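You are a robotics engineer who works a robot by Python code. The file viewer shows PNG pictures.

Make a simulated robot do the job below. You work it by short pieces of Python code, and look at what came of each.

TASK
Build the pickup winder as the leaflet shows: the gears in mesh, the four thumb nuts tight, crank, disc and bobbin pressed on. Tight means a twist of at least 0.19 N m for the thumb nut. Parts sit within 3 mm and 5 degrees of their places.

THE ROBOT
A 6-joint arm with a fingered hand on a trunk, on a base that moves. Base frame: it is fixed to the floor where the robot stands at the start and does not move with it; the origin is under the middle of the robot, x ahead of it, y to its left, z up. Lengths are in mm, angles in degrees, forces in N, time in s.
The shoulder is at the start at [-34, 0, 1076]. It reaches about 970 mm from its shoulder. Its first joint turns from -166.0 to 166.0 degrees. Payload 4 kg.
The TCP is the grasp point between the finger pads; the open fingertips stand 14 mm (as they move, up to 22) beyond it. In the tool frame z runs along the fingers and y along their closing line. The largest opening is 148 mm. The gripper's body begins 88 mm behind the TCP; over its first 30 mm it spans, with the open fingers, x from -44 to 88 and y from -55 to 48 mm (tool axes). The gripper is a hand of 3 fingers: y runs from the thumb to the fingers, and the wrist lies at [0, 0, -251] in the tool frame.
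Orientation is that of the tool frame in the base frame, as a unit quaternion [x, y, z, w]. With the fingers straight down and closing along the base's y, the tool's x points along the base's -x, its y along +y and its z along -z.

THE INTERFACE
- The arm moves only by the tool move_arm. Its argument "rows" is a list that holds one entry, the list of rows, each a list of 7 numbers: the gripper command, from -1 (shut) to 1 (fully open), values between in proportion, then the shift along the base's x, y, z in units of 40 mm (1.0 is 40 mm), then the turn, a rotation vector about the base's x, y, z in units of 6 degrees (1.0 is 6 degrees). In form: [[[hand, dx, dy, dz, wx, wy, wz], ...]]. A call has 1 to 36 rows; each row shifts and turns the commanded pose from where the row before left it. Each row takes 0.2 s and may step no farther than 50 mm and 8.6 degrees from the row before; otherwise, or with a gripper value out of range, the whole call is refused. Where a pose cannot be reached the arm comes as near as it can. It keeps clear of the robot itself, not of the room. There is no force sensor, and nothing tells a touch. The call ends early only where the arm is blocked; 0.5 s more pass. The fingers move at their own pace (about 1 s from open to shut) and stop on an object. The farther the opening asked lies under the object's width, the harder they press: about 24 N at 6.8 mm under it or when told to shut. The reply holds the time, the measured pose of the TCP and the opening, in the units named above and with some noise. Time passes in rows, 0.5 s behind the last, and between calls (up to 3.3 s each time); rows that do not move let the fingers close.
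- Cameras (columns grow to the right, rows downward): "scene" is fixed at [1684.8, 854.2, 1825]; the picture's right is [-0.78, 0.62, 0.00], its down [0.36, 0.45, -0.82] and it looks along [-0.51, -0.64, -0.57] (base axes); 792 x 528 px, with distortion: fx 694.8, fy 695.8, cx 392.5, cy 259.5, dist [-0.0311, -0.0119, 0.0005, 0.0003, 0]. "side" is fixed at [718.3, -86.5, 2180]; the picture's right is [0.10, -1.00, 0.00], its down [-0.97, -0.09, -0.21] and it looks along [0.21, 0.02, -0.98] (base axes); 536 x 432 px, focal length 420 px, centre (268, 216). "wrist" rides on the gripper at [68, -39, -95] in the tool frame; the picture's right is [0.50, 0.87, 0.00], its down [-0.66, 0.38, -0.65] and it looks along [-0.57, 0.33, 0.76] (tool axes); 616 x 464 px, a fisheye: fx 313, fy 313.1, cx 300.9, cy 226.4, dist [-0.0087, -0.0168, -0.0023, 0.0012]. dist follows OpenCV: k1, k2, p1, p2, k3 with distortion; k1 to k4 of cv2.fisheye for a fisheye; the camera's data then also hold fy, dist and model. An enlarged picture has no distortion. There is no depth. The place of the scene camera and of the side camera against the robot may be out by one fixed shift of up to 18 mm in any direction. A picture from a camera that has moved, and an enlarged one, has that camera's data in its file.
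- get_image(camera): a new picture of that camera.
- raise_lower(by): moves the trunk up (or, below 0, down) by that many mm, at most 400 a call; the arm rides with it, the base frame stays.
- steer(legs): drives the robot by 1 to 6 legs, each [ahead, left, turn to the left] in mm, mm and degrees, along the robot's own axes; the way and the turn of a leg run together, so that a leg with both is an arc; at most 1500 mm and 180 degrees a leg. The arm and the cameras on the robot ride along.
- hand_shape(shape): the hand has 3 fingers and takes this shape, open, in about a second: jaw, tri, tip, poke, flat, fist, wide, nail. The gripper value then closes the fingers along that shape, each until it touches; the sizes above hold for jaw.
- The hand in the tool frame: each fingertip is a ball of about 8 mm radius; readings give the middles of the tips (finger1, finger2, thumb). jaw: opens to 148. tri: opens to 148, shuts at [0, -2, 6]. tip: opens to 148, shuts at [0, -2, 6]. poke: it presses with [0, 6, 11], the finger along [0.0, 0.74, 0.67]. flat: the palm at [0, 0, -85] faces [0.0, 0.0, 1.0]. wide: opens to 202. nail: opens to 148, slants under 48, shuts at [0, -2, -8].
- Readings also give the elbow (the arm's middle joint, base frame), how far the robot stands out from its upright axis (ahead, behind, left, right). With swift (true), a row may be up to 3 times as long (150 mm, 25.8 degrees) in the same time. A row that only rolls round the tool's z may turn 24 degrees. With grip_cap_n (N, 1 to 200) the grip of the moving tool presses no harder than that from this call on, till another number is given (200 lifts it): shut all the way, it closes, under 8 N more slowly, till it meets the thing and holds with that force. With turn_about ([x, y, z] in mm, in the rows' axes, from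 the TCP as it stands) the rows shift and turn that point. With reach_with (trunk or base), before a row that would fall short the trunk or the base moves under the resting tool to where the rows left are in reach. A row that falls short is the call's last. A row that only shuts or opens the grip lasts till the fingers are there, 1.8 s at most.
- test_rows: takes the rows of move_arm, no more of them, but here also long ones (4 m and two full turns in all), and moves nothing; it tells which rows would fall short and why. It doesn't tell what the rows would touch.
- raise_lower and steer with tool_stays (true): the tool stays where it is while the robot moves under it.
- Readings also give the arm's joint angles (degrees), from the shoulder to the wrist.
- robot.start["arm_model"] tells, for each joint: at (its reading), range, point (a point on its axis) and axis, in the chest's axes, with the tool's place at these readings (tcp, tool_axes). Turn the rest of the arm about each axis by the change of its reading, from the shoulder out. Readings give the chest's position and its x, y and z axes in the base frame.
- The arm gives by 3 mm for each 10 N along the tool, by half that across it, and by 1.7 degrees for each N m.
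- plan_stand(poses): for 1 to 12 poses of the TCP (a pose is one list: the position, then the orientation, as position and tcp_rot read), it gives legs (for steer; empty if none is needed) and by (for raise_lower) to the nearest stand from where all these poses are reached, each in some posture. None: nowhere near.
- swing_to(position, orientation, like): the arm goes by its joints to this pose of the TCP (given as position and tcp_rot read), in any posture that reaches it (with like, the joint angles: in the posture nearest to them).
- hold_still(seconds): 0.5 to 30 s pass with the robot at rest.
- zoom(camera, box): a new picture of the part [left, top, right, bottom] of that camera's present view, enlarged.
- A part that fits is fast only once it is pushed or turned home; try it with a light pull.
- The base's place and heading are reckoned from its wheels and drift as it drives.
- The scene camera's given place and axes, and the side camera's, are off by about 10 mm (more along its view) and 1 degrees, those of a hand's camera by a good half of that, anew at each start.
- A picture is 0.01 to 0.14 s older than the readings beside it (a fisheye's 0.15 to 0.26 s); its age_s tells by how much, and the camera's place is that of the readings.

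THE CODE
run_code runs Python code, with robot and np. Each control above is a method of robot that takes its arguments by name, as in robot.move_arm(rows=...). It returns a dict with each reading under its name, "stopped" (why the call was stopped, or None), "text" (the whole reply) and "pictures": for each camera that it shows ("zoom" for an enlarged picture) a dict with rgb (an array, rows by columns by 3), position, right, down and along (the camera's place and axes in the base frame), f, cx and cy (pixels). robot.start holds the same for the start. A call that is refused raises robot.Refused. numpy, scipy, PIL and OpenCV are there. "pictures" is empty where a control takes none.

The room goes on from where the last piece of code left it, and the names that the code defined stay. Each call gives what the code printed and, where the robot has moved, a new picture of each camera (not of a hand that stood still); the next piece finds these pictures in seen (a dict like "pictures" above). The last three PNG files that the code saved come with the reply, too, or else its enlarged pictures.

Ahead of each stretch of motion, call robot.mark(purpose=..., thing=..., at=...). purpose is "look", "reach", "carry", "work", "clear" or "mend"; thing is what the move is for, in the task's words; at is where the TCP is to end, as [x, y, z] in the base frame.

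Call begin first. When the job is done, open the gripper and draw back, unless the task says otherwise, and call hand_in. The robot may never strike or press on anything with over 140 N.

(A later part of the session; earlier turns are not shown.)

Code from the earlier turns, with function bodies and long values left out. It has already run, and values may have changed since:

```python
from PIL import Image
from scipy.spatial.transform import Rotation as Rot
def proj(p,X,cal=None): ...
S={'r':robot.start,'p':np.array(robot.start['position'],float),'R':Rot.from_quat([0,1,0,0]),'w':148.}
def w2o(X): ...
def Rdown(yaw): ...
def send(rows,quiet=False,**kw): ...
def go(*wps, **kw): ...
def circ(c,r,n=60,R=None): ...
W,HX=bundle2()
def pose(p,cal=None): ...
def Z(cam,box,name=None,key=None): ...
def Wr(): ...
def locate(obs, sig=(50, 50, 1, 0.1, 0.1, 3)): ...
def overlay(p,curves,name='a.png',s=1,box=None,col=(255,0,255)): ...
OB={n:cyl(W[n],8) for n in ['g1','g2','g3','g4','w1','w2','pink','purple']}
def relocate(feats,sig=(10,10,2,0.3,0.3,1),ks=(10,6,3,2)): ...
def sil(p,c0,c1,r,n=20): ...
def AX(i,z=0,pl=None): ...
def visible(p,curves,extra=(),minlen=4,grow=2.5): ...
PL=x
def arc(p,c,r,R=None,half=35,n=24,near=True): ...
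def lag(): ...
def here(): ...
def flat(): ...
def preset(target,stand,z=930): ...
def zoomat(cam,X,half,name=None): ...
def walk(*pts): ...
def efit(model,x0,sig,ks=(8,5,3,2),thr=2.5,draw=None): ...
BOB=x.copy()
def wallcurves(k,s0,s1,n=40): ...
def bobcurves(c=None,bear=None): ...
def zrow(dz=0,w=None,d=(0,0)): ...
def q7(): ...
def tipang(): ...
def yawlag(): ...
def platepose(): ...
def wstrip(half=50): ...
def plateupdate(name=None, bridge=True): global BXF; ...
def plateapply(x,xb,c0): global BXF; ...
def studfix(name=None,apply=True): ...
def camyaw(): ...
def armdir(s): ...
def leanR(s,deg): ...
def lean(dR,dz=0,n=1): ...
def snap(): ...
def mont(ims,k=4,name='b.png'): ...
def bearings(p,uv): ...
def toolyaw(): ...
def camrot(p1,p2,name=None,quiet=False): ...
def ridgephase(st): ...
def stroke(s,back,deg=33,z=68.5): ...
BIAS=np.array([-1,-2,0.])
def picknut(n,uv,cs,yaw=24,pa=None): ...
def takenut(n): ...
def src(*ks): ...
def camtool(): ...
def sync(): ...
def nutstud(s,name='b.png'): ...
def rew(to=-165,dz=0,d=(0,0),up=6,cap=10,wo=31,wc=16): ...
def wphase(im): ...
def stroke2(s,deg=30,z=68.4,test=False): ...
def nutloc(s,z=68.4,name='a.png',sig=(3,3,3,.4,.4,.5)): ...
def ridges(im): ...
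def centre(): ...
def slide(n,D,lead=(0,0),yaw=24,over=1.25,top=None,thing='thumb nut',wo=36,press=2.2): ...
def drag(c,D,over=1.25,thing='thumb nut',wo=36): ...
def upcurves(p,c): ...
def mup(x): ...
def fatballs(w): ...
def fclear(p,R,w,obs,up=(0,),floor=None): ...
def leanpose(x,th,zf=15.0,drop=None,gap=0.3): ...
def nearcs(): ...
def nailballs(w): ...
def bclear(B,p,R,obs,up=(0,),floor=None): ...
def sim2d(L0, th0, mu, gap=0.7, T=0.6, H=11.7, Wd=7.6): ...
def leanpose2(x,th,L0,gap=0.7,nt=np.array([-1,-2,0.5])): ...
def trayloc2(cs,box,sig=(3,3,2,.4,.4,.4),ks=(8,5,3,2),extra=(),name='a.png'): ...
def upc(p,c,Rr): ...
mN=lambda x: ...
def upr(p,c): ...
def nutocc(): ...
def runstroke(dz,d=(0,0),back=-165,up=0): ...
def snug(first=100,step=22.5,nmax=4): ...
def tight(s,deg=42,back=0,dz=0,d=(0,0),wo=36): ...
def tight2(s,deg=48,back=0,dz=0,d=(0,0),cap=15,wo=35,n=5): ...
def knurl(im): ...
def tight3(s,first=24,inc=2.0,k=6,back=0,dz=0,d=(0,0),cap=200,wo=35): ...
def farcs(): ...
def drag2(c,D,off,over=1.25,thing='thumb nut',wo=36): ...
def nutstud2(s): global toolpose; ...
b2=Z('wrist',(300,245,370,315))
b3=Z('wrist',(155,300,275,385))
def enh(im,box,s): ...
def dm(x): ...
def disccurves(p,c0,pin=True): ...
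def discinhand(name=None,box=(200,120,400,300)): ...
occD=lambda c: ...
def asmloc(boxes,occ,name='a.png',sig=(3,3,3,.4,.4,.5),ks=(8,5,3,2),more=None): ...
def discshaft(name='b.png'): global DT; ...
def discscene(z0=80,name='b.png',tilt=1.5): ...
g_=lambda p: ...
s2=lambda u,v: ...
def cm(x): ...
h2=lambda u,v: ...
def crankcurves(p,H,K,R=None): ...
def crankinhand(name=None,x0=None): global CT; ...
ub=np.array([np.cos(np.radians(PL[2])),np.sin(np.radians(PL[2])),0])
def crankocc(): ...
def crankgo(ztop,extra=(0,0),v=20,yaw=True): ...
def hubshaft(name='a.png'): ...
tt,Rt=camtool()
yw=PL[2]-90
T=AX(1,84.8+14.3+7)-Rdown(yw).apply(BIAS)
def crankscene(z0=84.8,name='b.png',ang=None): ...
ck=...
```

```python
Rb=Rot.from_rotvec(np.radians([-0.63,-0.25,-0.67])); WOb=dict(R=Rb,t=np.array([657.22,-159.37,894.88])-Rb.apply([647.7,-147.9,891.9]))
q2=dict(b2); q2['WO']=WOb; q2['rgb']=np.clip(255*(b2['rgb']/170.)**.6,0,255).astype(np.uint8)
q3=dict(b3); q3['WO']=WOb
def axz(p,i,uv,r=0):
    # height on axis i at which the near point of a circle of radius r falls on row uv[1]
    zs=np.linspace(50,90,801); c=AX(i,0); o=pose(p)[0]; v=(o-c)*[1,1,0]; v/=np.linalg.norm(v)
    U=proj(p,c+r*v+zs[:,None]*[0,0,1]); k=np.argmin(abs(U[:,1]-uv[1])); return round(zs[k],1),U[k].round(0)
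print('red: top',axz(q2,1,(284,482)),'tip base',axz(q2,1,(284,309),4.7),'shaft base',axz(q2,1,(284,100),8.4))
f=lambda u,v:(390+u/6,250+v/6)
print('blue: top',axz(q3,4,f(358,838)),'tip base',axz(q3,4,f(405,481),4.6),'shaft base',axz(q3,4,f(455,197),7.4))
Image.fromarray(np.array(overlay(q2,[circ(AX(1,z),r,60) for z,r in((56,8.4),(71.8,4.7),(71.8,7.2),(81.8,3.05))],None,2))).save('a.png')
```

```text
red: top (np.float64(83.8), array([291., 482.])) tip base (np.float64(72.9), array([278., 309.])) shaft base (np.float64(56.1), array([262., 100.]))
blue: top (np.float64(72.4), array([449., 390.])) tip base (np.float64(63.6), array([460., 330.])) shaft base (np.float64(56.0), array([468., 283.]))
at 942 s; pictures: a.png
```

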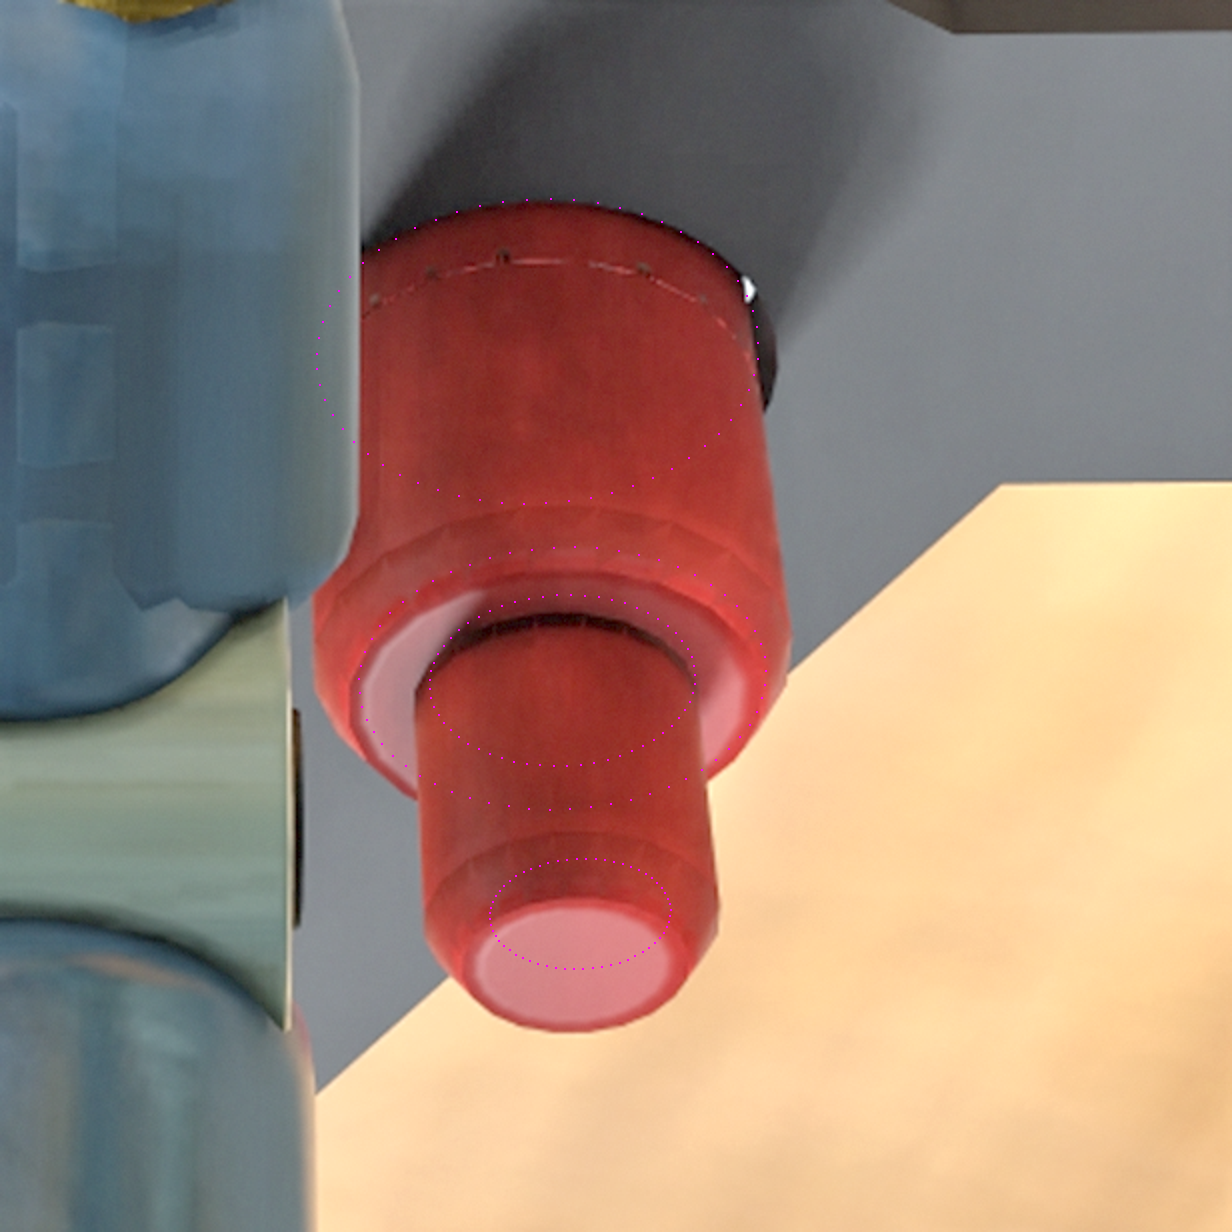

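```python
go(dict(d=[0,0,-5.5],n=2),dict(n=2)); x=crankscene(83.3,'a.png'); print(lag())
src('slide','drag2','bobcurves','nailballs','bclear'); print(BOB,OB['wR'],OB['d2'],OB['wN'],OB['bob'])
```

```text
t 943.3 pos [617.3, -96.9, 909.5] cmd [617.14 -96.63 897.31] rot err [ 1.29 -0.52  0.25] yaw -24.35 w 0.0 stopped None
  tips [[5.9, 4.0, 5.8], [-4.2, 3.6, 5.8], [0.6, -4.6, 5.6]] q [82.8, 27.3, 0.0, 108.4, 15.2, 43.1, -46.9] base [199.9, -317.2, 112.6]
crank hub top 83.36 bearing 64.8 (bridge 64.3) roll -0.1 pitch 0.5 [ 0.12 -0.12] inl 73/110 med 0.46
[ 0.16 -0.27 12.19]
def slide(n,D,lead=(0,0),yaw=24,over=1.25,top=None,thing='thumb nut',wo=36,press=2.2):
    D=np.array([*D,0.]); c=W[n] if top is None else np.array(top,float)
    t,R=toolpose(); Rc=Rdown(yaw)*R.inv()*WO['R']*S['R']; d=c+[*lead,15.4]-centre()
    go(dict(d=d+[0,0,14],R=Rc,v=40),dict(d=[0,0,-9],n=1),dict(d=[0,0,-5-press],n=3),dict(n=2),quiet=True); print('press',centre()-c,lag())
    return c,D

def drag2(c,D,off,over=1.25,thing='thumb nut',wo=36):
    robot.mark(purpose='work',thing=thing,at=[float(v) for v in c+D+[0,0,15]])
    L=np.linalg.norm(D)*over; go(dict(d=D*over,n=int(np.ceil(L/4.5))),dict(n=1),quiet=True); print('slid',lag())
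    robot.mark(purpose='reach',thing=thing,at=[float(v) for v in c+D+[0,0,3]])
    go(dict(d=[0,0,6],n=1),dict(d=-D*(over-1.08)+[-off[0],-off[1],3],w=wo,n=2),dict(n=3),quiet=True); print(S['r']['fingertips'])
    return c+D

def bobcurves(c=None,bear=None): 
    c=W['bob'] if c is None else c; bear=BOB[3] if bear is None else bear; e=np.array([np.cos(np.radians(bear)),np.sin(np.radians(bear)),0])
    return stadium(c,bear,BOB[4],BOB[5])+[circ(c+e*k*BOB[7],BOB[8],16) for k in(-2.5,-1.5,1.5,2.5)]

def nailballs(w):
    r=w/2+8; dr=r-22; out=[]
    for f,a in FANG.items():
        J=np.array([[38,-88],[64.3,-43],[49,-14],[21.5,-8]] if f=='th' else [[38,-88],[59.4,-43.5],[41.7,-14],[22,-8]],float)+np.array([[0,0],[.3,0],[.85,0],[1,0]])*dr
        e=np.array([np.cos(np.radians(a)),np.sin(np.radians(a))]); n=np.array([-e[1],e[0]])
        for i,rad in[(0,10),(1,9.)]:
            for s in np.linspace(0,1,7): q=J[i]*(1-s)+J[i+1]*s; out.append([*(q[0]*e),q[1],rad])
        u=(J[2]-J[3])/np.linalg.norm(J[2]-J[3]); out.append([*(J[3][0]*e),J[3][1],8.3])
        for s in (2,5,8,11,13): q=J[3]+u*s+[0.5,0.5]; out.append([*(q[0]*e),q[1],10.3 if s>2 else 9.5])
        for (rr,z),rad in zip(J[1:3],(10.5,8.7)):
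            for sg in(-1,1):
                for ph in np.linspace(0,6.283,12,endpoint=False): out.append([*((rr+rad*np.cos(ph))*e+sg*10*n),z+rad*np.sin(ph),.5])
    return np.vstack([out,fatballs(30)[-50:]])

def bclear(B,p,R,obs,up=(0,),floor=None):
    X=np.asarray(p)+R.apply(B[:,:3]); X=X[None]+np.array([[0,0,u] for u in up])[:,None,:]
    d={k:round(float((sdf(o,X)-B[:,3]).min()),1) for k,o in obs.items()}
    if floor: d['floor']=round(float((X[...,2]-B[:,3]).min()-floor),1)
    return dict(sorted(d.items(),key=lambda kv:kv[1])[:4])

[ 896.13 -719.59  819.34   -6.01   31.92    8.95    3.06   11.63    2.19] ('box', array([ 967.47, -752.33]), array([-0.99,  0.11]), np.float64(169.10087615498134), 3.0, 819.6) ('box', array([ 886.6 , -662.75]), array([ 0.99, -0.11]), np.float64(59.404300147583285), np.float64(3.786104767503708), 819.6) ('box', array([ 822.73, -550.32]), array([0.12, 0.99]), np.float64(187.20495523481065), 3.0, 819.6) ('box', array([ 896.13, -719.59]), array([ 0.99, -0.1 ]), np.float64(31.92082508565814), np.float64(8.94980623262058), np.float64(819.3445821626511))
at 943 s; pictures: scene, wrist, side, a.png
```

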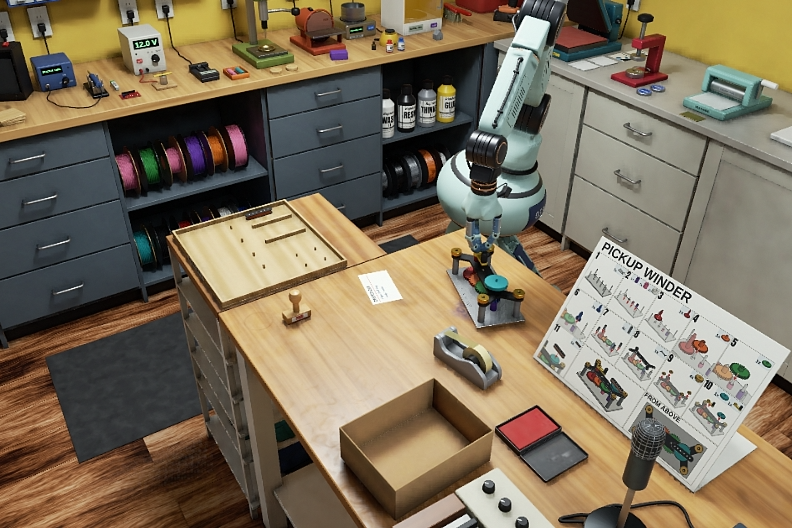

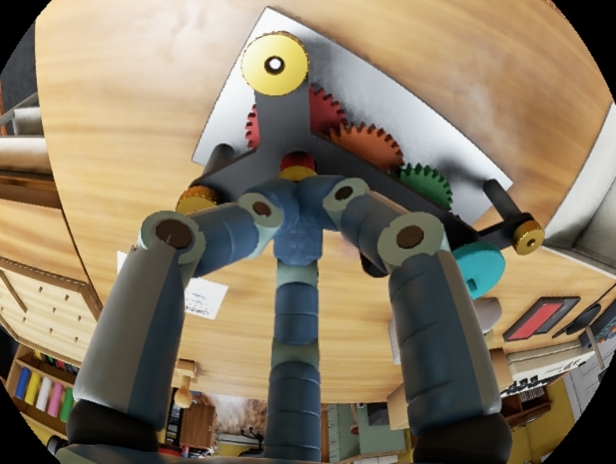

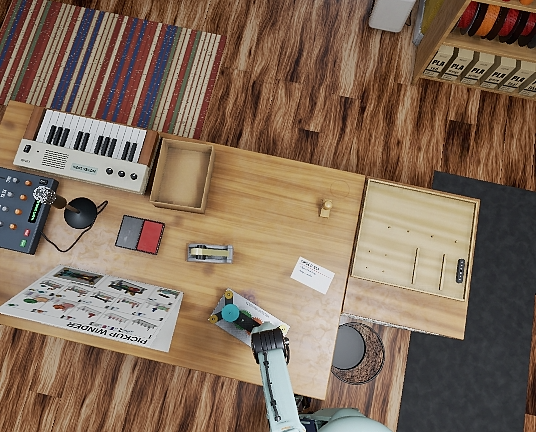

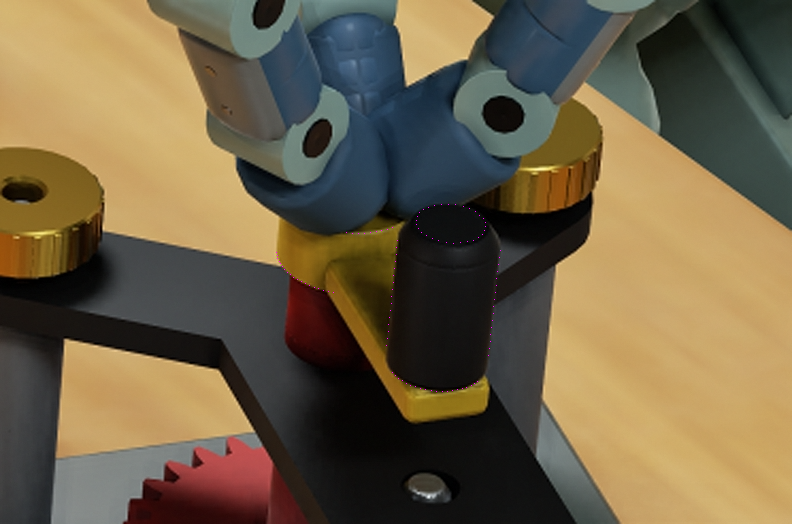

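```python
eb=np.array([np.cos(np.radians(BOB[3])),np.sin(np.radians(BOB[3])),0]); nb=np.array([-eb[1],eb[0],0])
def bobobs(c,e=eb): return ('box',c[:2],e[:2],BOB[4]+4,BOB[5],BOB[2])
for yaw,sg in((-6,1),(174,-1)):
  for w in(36,40):
    best=[]
    for sl in np.arange(6,24,1.):
        for y0 in np.arange(4,11,1.):
            c=W['bob']+sl*nb; ob={k:OB[k] for k in('wR','d2','wN')}; ob['bob']=bobobs(c)
            cl=fclear(c+sg*y0*nb+[0,0,1.7],Rdown(yaw),w,ob,up=(0,3,6)); best.append((min(cl.values()),sl,y0,cl))
    best.sort(key=lambda t:-t[0]); print(yaw,w,best[0])
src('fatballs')
p1=zoomat('scene',W['bob'],24); p2=zoomat('side',W['bob'],22)
Image.fromarray(np.hstack([np.array(overlay(p1,bobcurves(),None)),np.array(overlay(p2,bobcurves(),None).resize((655,528)))[:p1['rgb'].shape[0]]])).save('a.png')
```

```text
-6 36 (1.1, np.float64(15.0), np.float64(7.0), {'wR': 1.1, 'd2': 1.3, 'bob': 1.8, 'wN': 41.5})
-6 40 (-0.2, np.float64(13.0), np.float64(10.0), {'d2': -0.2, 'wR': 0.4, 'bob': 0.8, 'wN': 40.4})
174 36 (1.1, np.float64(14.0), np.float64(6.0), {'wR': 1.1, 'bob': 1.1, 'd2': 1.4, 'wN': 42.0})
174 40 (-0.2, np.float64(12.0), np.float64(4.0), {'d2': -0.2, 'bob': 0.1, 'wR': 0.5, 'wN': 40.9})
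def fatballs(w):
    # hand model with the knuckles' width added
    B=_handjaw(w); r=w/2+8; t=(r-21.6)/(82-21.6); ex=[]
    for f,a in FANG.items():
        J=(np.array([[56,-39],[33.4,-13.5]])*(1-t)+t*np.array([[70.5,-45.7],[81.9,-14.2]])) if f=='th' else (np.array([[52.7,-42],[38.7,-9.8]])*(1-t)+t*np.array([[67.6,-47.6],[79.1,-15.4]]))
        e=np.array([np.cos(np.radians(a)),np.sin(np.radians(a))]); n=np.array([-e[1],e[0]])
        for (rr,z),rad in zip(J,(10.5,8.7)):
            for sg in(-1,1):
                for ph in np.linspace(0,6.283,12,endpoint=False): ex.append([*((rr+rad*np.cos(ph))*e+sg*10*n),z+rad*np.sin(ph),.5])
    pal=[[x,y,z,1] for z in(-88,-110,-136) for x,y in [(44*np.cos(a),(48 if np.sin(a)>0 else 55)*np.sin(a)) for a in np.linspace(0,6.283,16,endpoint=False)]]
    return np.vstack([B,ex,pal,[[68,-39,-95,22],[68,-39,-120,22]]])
at 943 s; pictures: a.png
```

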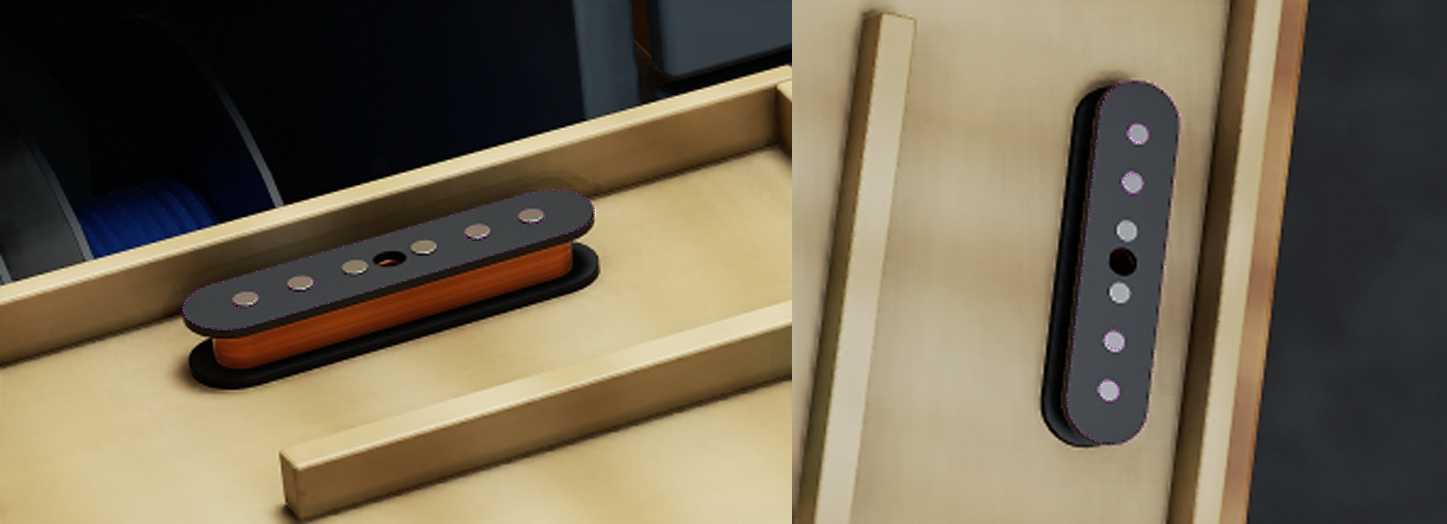

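```python
robot.mark(purpose='clear',thing='crank',at=[float(v) for v in w2o(AX(1,135))])
STB=(215,-750); ps_=np.array(preset(W['bob'],STB,915)); h=here()
go(dict(d=[0,0,24],n=2),dict(d=[4,-8,26],n=1),quiet=True,grip_cap_n=10)
robot.mark(purpose='reach',thing='bobbin',at=[float(v) for v in w2o(W['bob']+[0,0,2])])
go(dict(p=(h+ps_)/2*[1,1,0]+[0,0,945],yaw=-105,w=20),dict(p=ps_,yaw=-186,w=37),quiet=True)
x=crankscene(83.5,'b.png'); discscene(81.4,None)
r=walk((110,-560),STB); print(here(),toolyaw(),q7())
pr=Wr(); csB=bobcurves()+wallcurves('wR',-OB['wR'][3]+3,OB['wR'][3]-3,90)+wallcurves('wN',-OB['wN'][3]+3,OB['wN'][3]-3,110)+wallcurves('d2',-50,50,40); overlay(pr,csB,'a.png',2)
```

```text
crank hub top 83.43 bearing 64.8 (bridge 64.3) roll 0.6 pitch 0.6 [ 0.03 -0.14] inl 123/161 med 0.39
disc top 81.29 lateral -0.08 tilt [0.51 0.02] inl 131/170 med 0.43
t 953.1 pos [898.9, -708.2, 914.0] cmd [ 898.9 -708.2  914. ] rot err [0. 0. 0.] yaw 175.19 w 37.0 stopped None
  tips [[23.3, 12.7, 6.8], [-22.7, 14.3, 6.0], [-0.3, -25.4, 6.0]] q [106.8, 59.6, 0.0, 53.4, 8.9, 69.9, 97.3] base [213.8, -750.6, 112.5]
  chest [241.8, -810.8, 1080.6] out [260.0, 301.0, 358.0, 755.0]
base (array([ 211.15, -754.24]), np.float64(111.1911621957777))
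[ 898.97 -724.5   917.14] 173.87987006236716 97.3
at 953 s; pictures: scene, wrist, side, b.png, a.png
```

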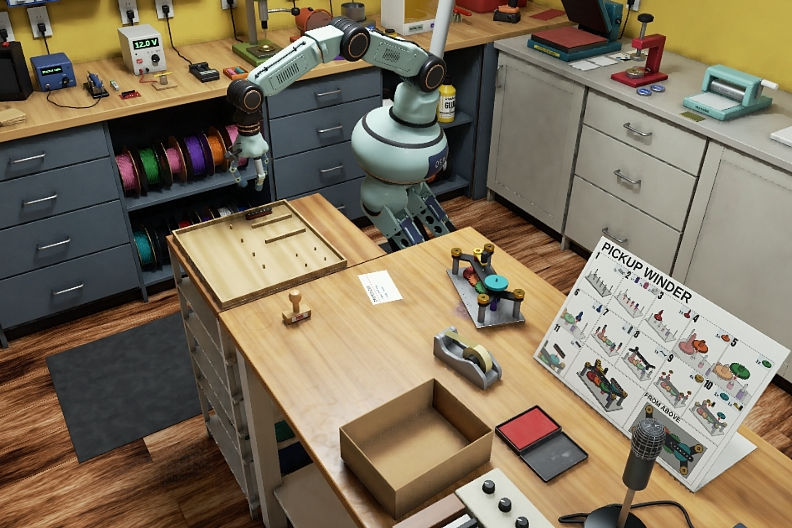

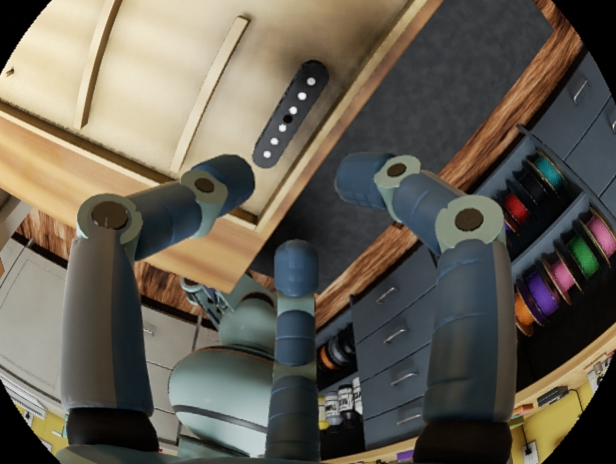

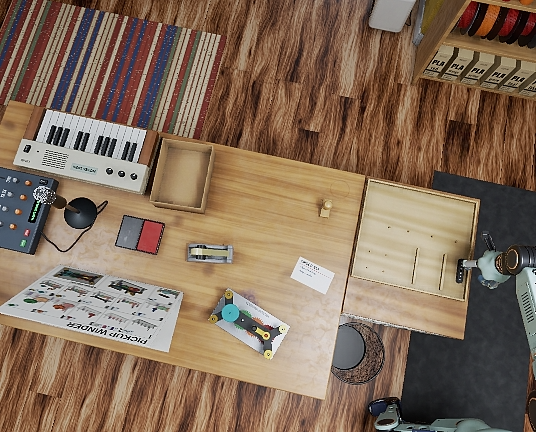

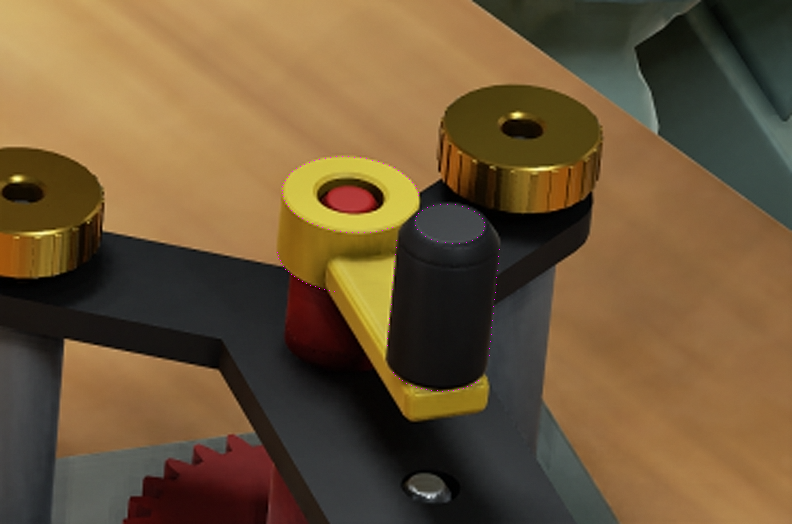

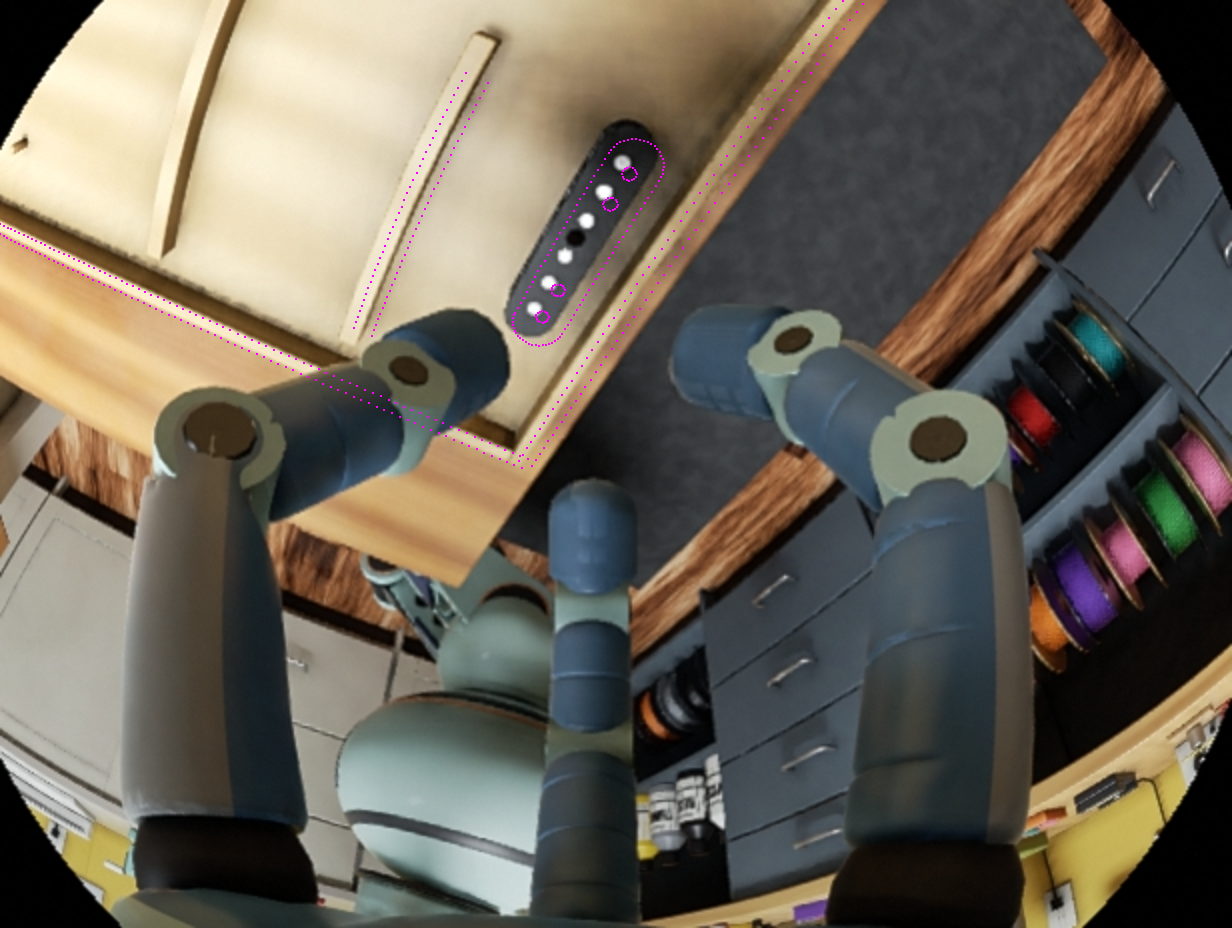

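```python
c=W['bob']; locate([(pr,c+2.5*BOB[7]*eb,h2(622,162)),(pr,c-2.5*BOB[7]*eb,h2(535,309)),(pr,c,h2(576,238))],sig=(20,20,3,.2,.2,1.))
trayloc2(csB[:-2],(200,30,380,200),ks=(5,3,2),name=None); print(centre()-c); d=c-1.0*nb+[0,0,14.3+9]-centre(); flat(); print(d)
go(dict(d=d,yaw=174,v=30),dict(n=3))
pa=trayloc2(csB[:-2],(200,90,400,290),ks=(8,5,3,2),name='a.png'); e=centre()-c; print('along,across,up',e@eb,e@nb,e[2],camtool()[1].apply([0,0,1]),camtool()[1].apply([0,-1,0]))
p1=zoomat('scene',W['bob']+[0,0,8],24,'b.png')
```

```text
corr [-2.61 -3.29 -1.01 -0.   -0.01 -0.2 ] res [[0.0, 0.2], [0.0, -0.4], [-0.1, 0.1]]
reloc [-1.08 -0.12 -1.49  0.11 -0.26  0.32] inl 453/582 med 0.43 | WO rot [-0.08 -0.15 -1.19] tcp world [ 895.28 -727.91  914.64] odom [898.9, -708.2, 914.0]
[-3.76 -7.07 93.22]
[  3.65   6.08 -69.92]
t 954.3 pos [904.1, -701.5, 842.9] cmd [ 902.43 -702.05  844.08] rot err [-0.82 -0.31 -0.  ] yaw 175.19 w 37.0 stopped None
  tips [[23.3, 12.7, 6.8], [-22.7, 14.3, 6.0], [-0.3, -25.4, 6.0]] q [105.3, 65.7, 0.0, 53.0, 9.4, 64.1, 97.7] base [214.0, -751.0, 112.6]
reloc [-0.17 -1.48 -3.38  0.2   0.33 -0.35] inl 348/484 med 0.47 | WO rot [ 0.2   0.33 -1.54] tcp world [ 900.45 -722.8   840.16] odom [904.1, -701.5, 842.9]
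along,across,up 2.917374953782693 -2.597262609659172 20.75589218253458 [-0.   -0.01 -1.  ] [ 0.11  0.99 -0.01]
at 954 s; pictures: scene, wrist, side, a.png, b.png
```

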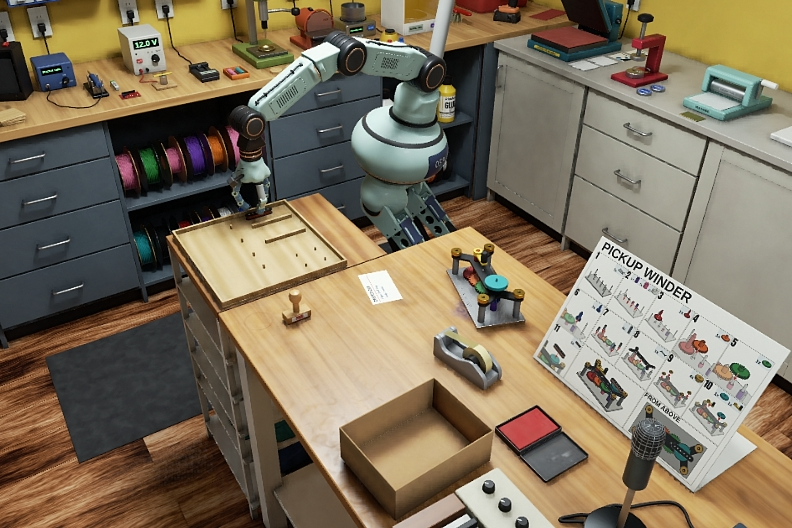

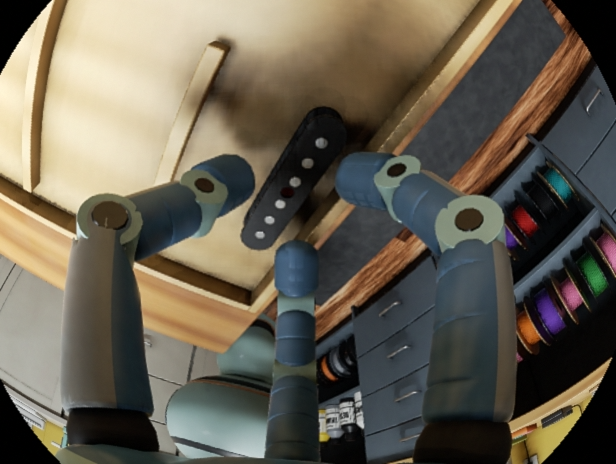

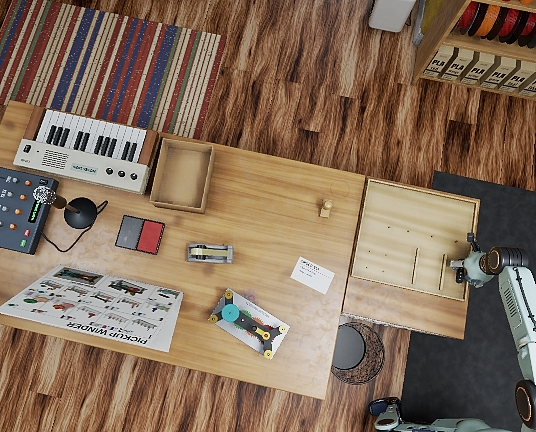

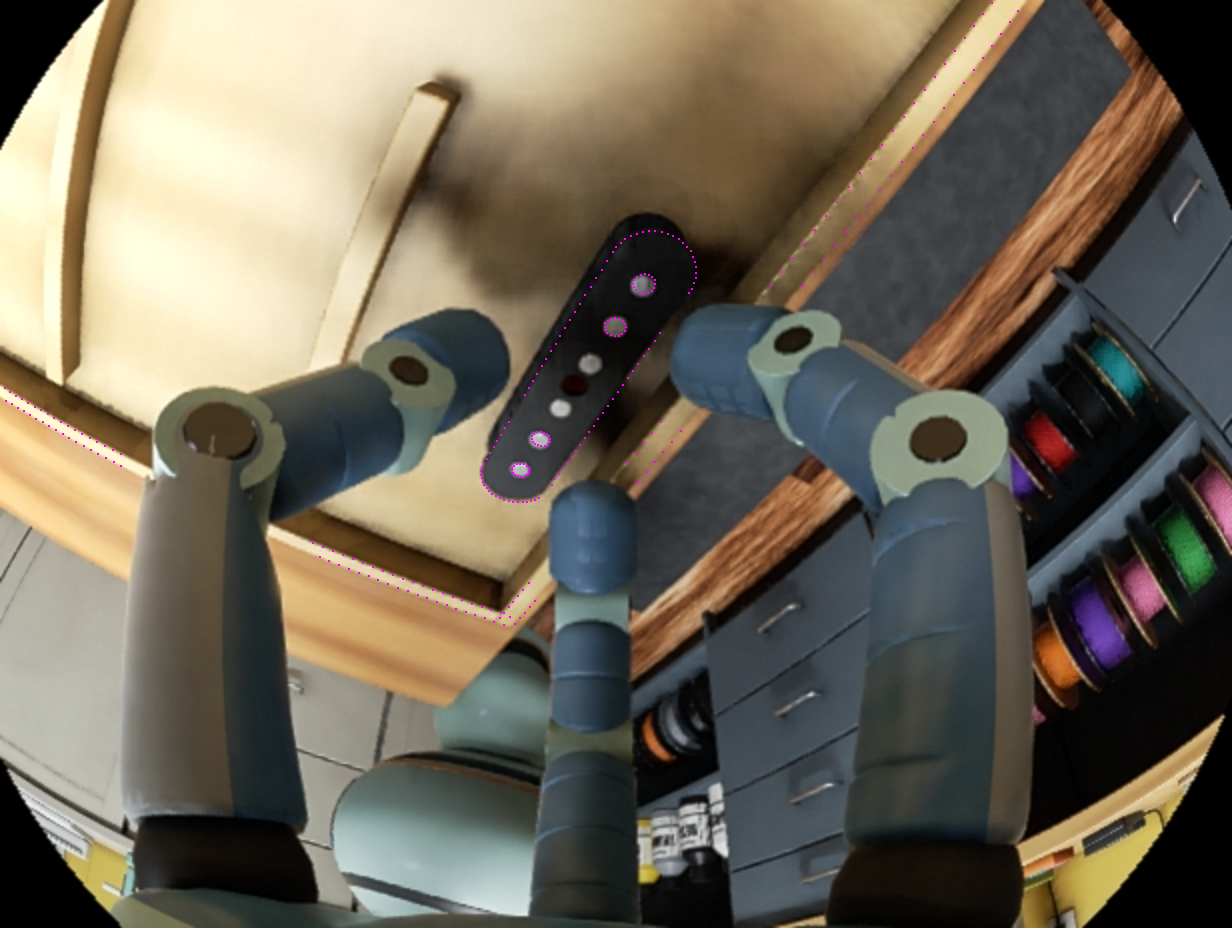

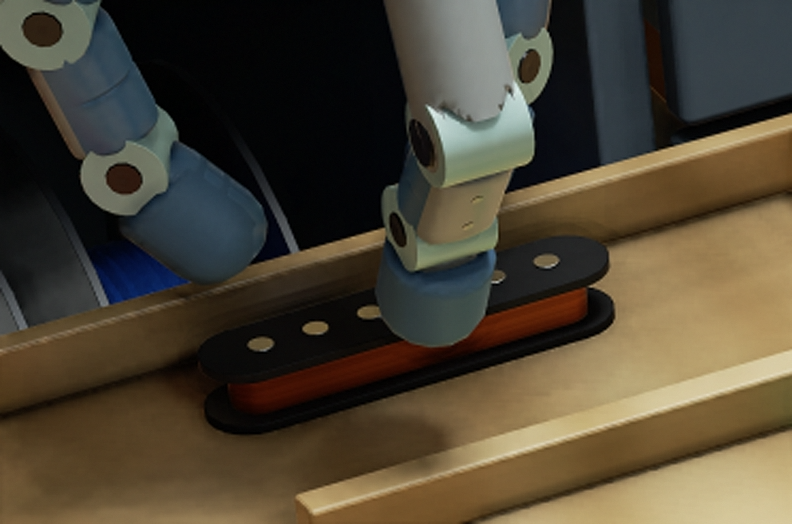

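```python
flat(); go(dict(d=-2.7*eb+1.4*nb+[0,0,-5],n=2),dict(d=[0,0,-4.6],n=2),dict(n=1),quiet=True); print(lag())
robot.mark(purpose='work',thing='bobbin',at=[float(v) for v in w2o(c+12*nb+[0,0,11])])
go(dict(d=13.5*nb,n=4),dict(n=3))
def bobfit(c0,b0,name='a.png',box=(215,100,395,290),sig=(6,6,.3,6),ks=(20,14,9,5,3,2),scene=True):
    ps=[Z('wrist',box)]+([zoomat('scene',c0,24)] if scene else []); R0=Rot.from_euler('z',b0,degrees=True); e=R0.apply([1,0,0])
    L=[(p,R0.inv().apply(C-c0)) for p in ps for C in visible(p,bobcurves(c0,b0)+[circ(c0+e*k*7.5,BOB[8],16) for k in(-1,1)][:0]+[circ(c0,3.06,20)],grow=1)]
    def m(x): Rr=Rot.from_euler('z',x[3],degrees=True); return [(p,x[:3]+Rr.apply(Q)) for p,Q in L]
    x,q=efit(m,[*c0,b0],sig,ks=ks,thr=1.5); print('bobbin',x.round(2),q)
    if name: Image.fromarray(np.hstack([np.array(overlay(p,[C for q_,C in m(x) if q_ is p],None))[(p['rgb'].shape[0]-524)//2:][:524] for p in ps])).save(name)
    return x
csW=wallcurves('wR',-OB['wR'][3]+3,OB['wR'][3]-3,90)+wallcurves('wN',-OB['wN'][3]+3,OB['wN'][3]-3,110)+wallcurves('d2',-50,50,40)
xb=bobfit(c+12*nb,BOB[3]); print('moved',(xb[:3]-c)@eb,(xb[:3]-c)@nb)
```

```text
[0.76 0.94 0.62]
t 956.9 pos [901.6, -686.9, 835.2] cmd [ 900.9  -686.98  834.48] rot err [-0.82 -0.31 -0.  ] yaw 175.19 w 37.0 stopped None
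  tips [[23.3, 12.7, 6.8], [-22.7, 14.3, 6.0], [-0.3, -25.4, 6.0]] q [103.9, 65.8, 0.0, 53.8, 9.5, 63.0, 98.9] base [214.0, -751.0, 112.6]
bobbin [ 897.32 -707.43  818.39   -5.31] inl 66/300 med 0.87
moved -0.09061253596447542 12.219007384994166
at 957 s; pictures: scene, wrist, side, a.png
```

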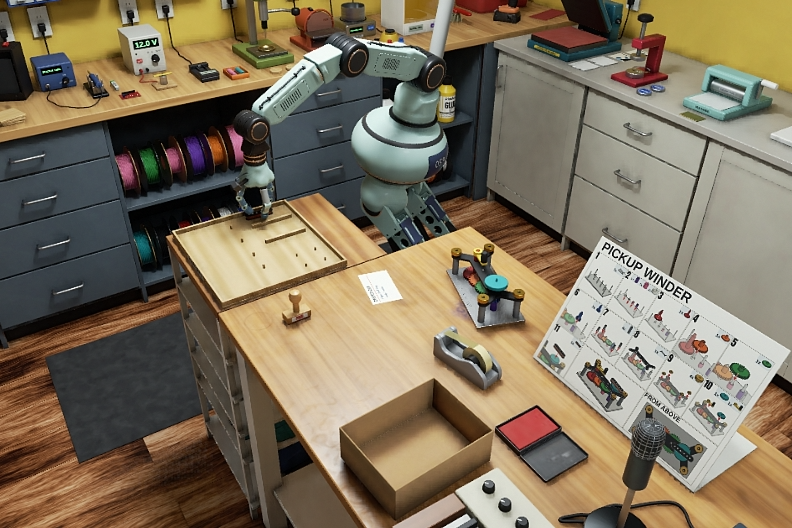

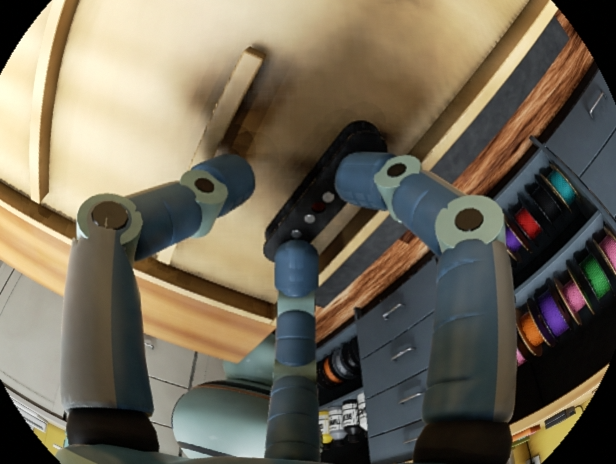

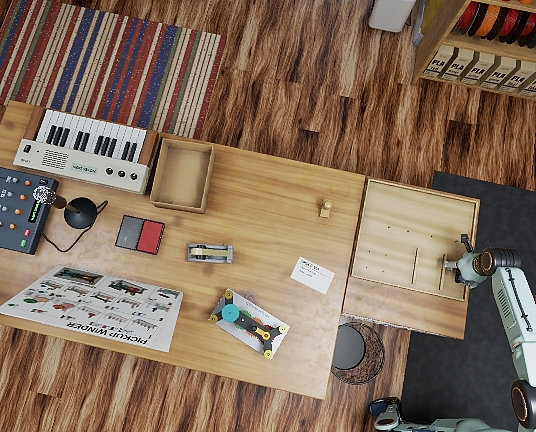

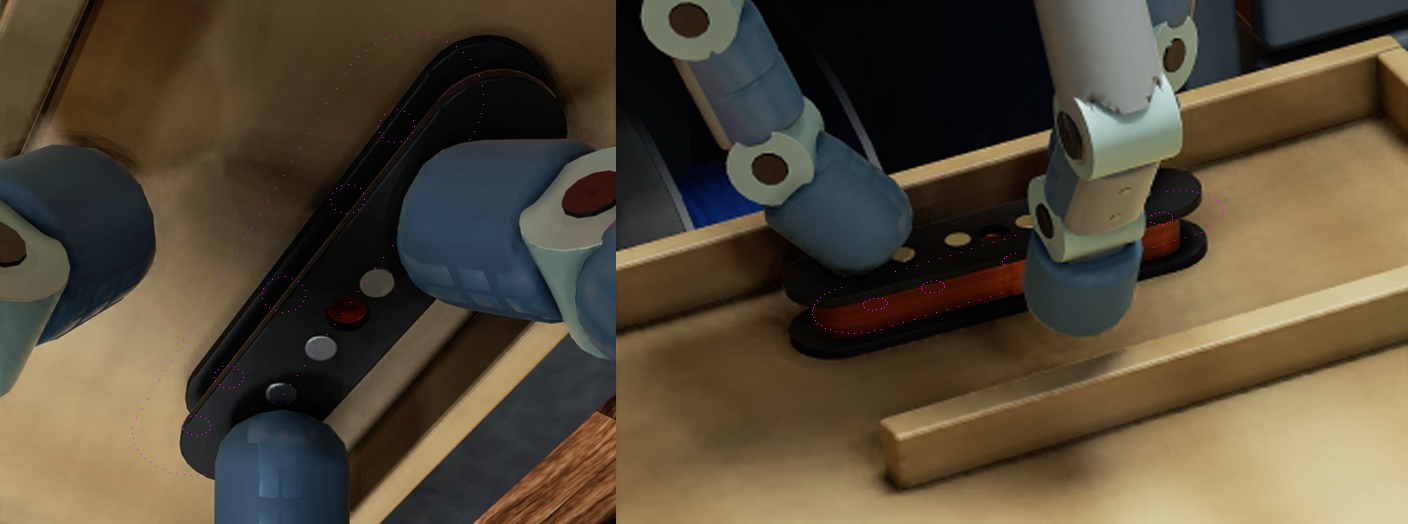

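```python
pr=Wr(); pz=Z('wrist',(215,100,395,290))
locate([(pz,c,(347,313+46)),(pz,c-1.5*BOB[7]*eb,(281,393+46))],sig=(3,3,3,.1,.1,.3))
feats=[(p,C) for p in(pr,pz) for C in visible(p,bobcurves()+[circ(c,3.06,20)]+csW,grow=2.5)]
relocate(feats,sig=(3,3,3,.3,.3,.4),ks=(6,3,2))
Image.fromarray(np.hstack([np.array(overlay(pr,[C for p,C in feats if p is pr],None,2))[:616],np.array(overlay(pz,[C for p,C in feats if p is pz],None))[:616]])).save('a.png')
e=centre()-c; print('along,across,up',e@eb,e@nb,e[2])
ps=zoomat('scene',c+[14,-3,8],14); tt,Rt=camtool(); tips=[tt+Rt.apply(np.array(f)+BIAS) for f in S['r']['fingertips']]
o=pose(ps)[0]
def ballc(p,X,r): v=X-o; v/=np.linalg.norm(v); a=np.cross(v,[0,0,1]); a/=np.linalg.norm(a); b=np.cross(v,a); t=np.linspace(0,6.28,60)[:,None]; return X+r*(np.cos(t)*a+np.sin(t)*b)
overlay(ps,bobcurves()+[ballc(ps,X,8.3) for X in tips],'b.png'); print([(X-c).round(1) for X in tips])
```

```text
corr [-3.03 -3.5  -1.01 -0.    0.    0.19] res [[-1.8, -0.2], [3.3, 0.2]]
reloc [-0.05 -0.17 -0.13 -0.07  0.86  0.55] inl 206/398 med 0.48 | WO rot [-0.08  0.87 -0.8 ] tcp world [ 895.26 -711.8   831.32] odom [901.6, -686.9, 835.2]
along,across,up -3.2062821283086076 9.282278233337989 10.754863899206725
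[array([19.6, -5.5,  4. ]), array([-26.3,  -2.5,   5.2]), array([-0.1, 34.8,  4.3])]
at 957 s; pictures: a.png, b.png
```

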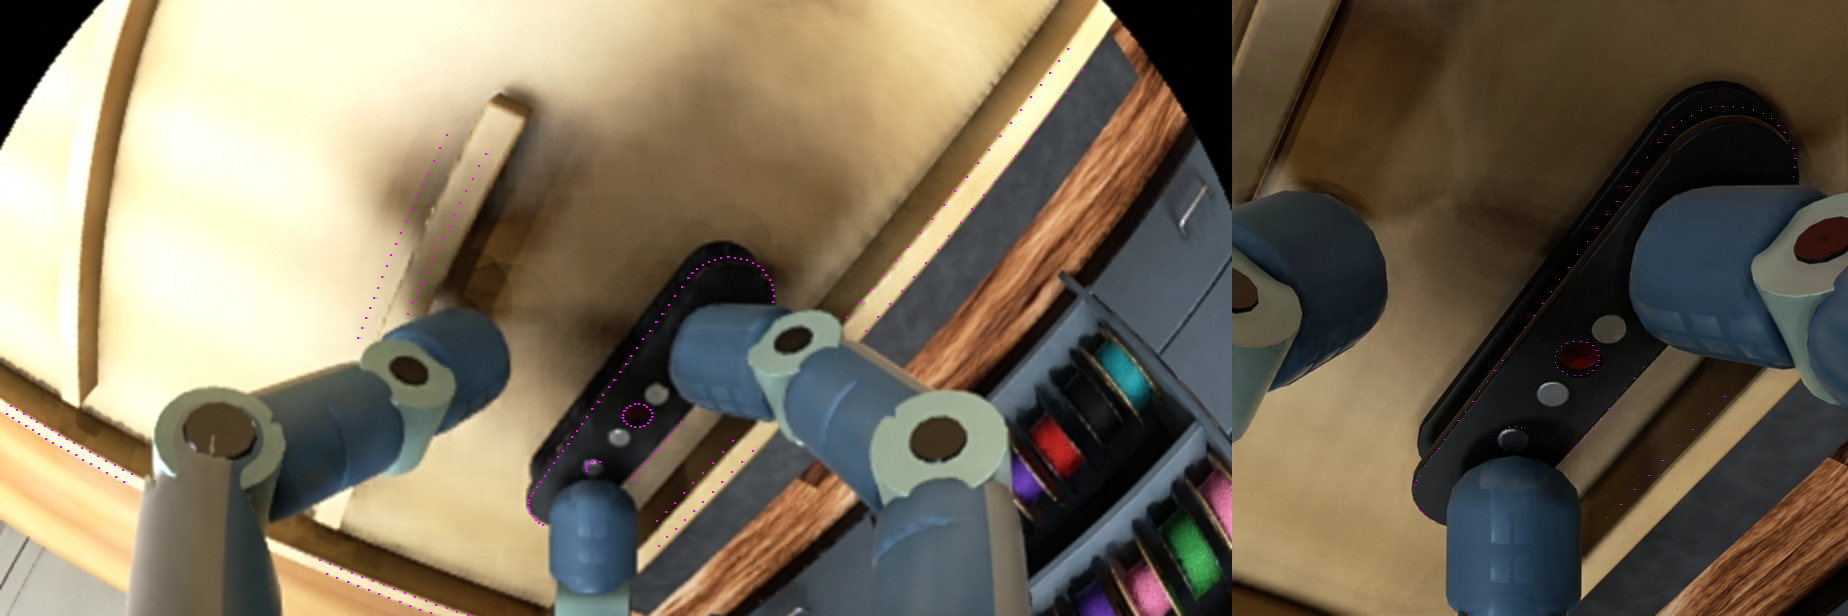

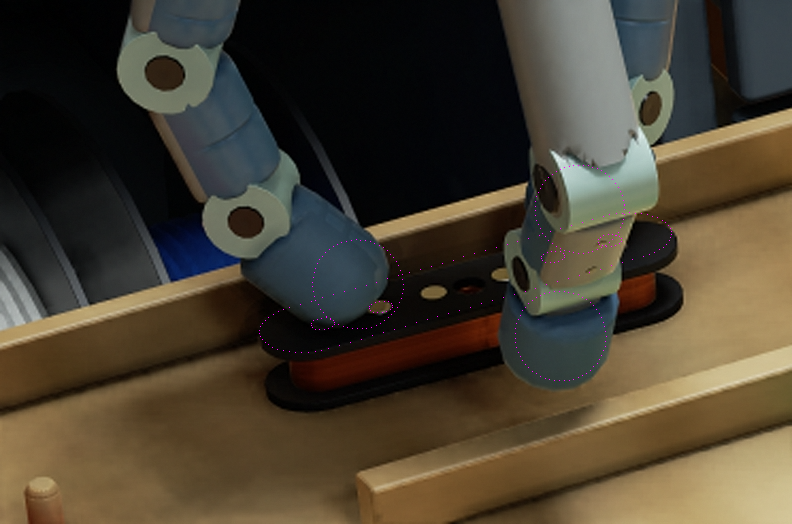

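```python
p1=zoomat('scene',c+[10,20,0],26); p2=zoomat('side',c+[10,20,0],22); pz2=Z('wrist',(190,20,330,160))
d2e=lambda s,t:np.r_[OB['d2'][1]+s*OB['d2'][3]*OB['d2'][2]+t*OB['d2'][4]*np.array([-OB['d2'][2][1],OB['d2'][2][0]]),819.6]
cv=bobcurves()+[circ(d2e(1,t),.4,6) for t in(-1,1)]+csW
Image.fromarray(np.hstack([np.array(overlay(p1,cv,None))[:524],np.array(overlay(p2,cv,None).resize((655,528)))[:524],np.array(overlay(pz2,cv,None))[:524]])).save('a.png')
```

```text
at 957 s; pictures: none, as the robot has not moved
```

```python
im=Image.open('a.png'); im.save('c.png'); print(im.size)
```

```text
(2063, 524)
at 957 s; pictures: none, as the robot has not moved
```

```python
im.crop((0,0,1447,524)).save('a.png'); overlay(pz2,cv,'b.png')
```

```text
at 957 s; pictures: a.png, b.png
```

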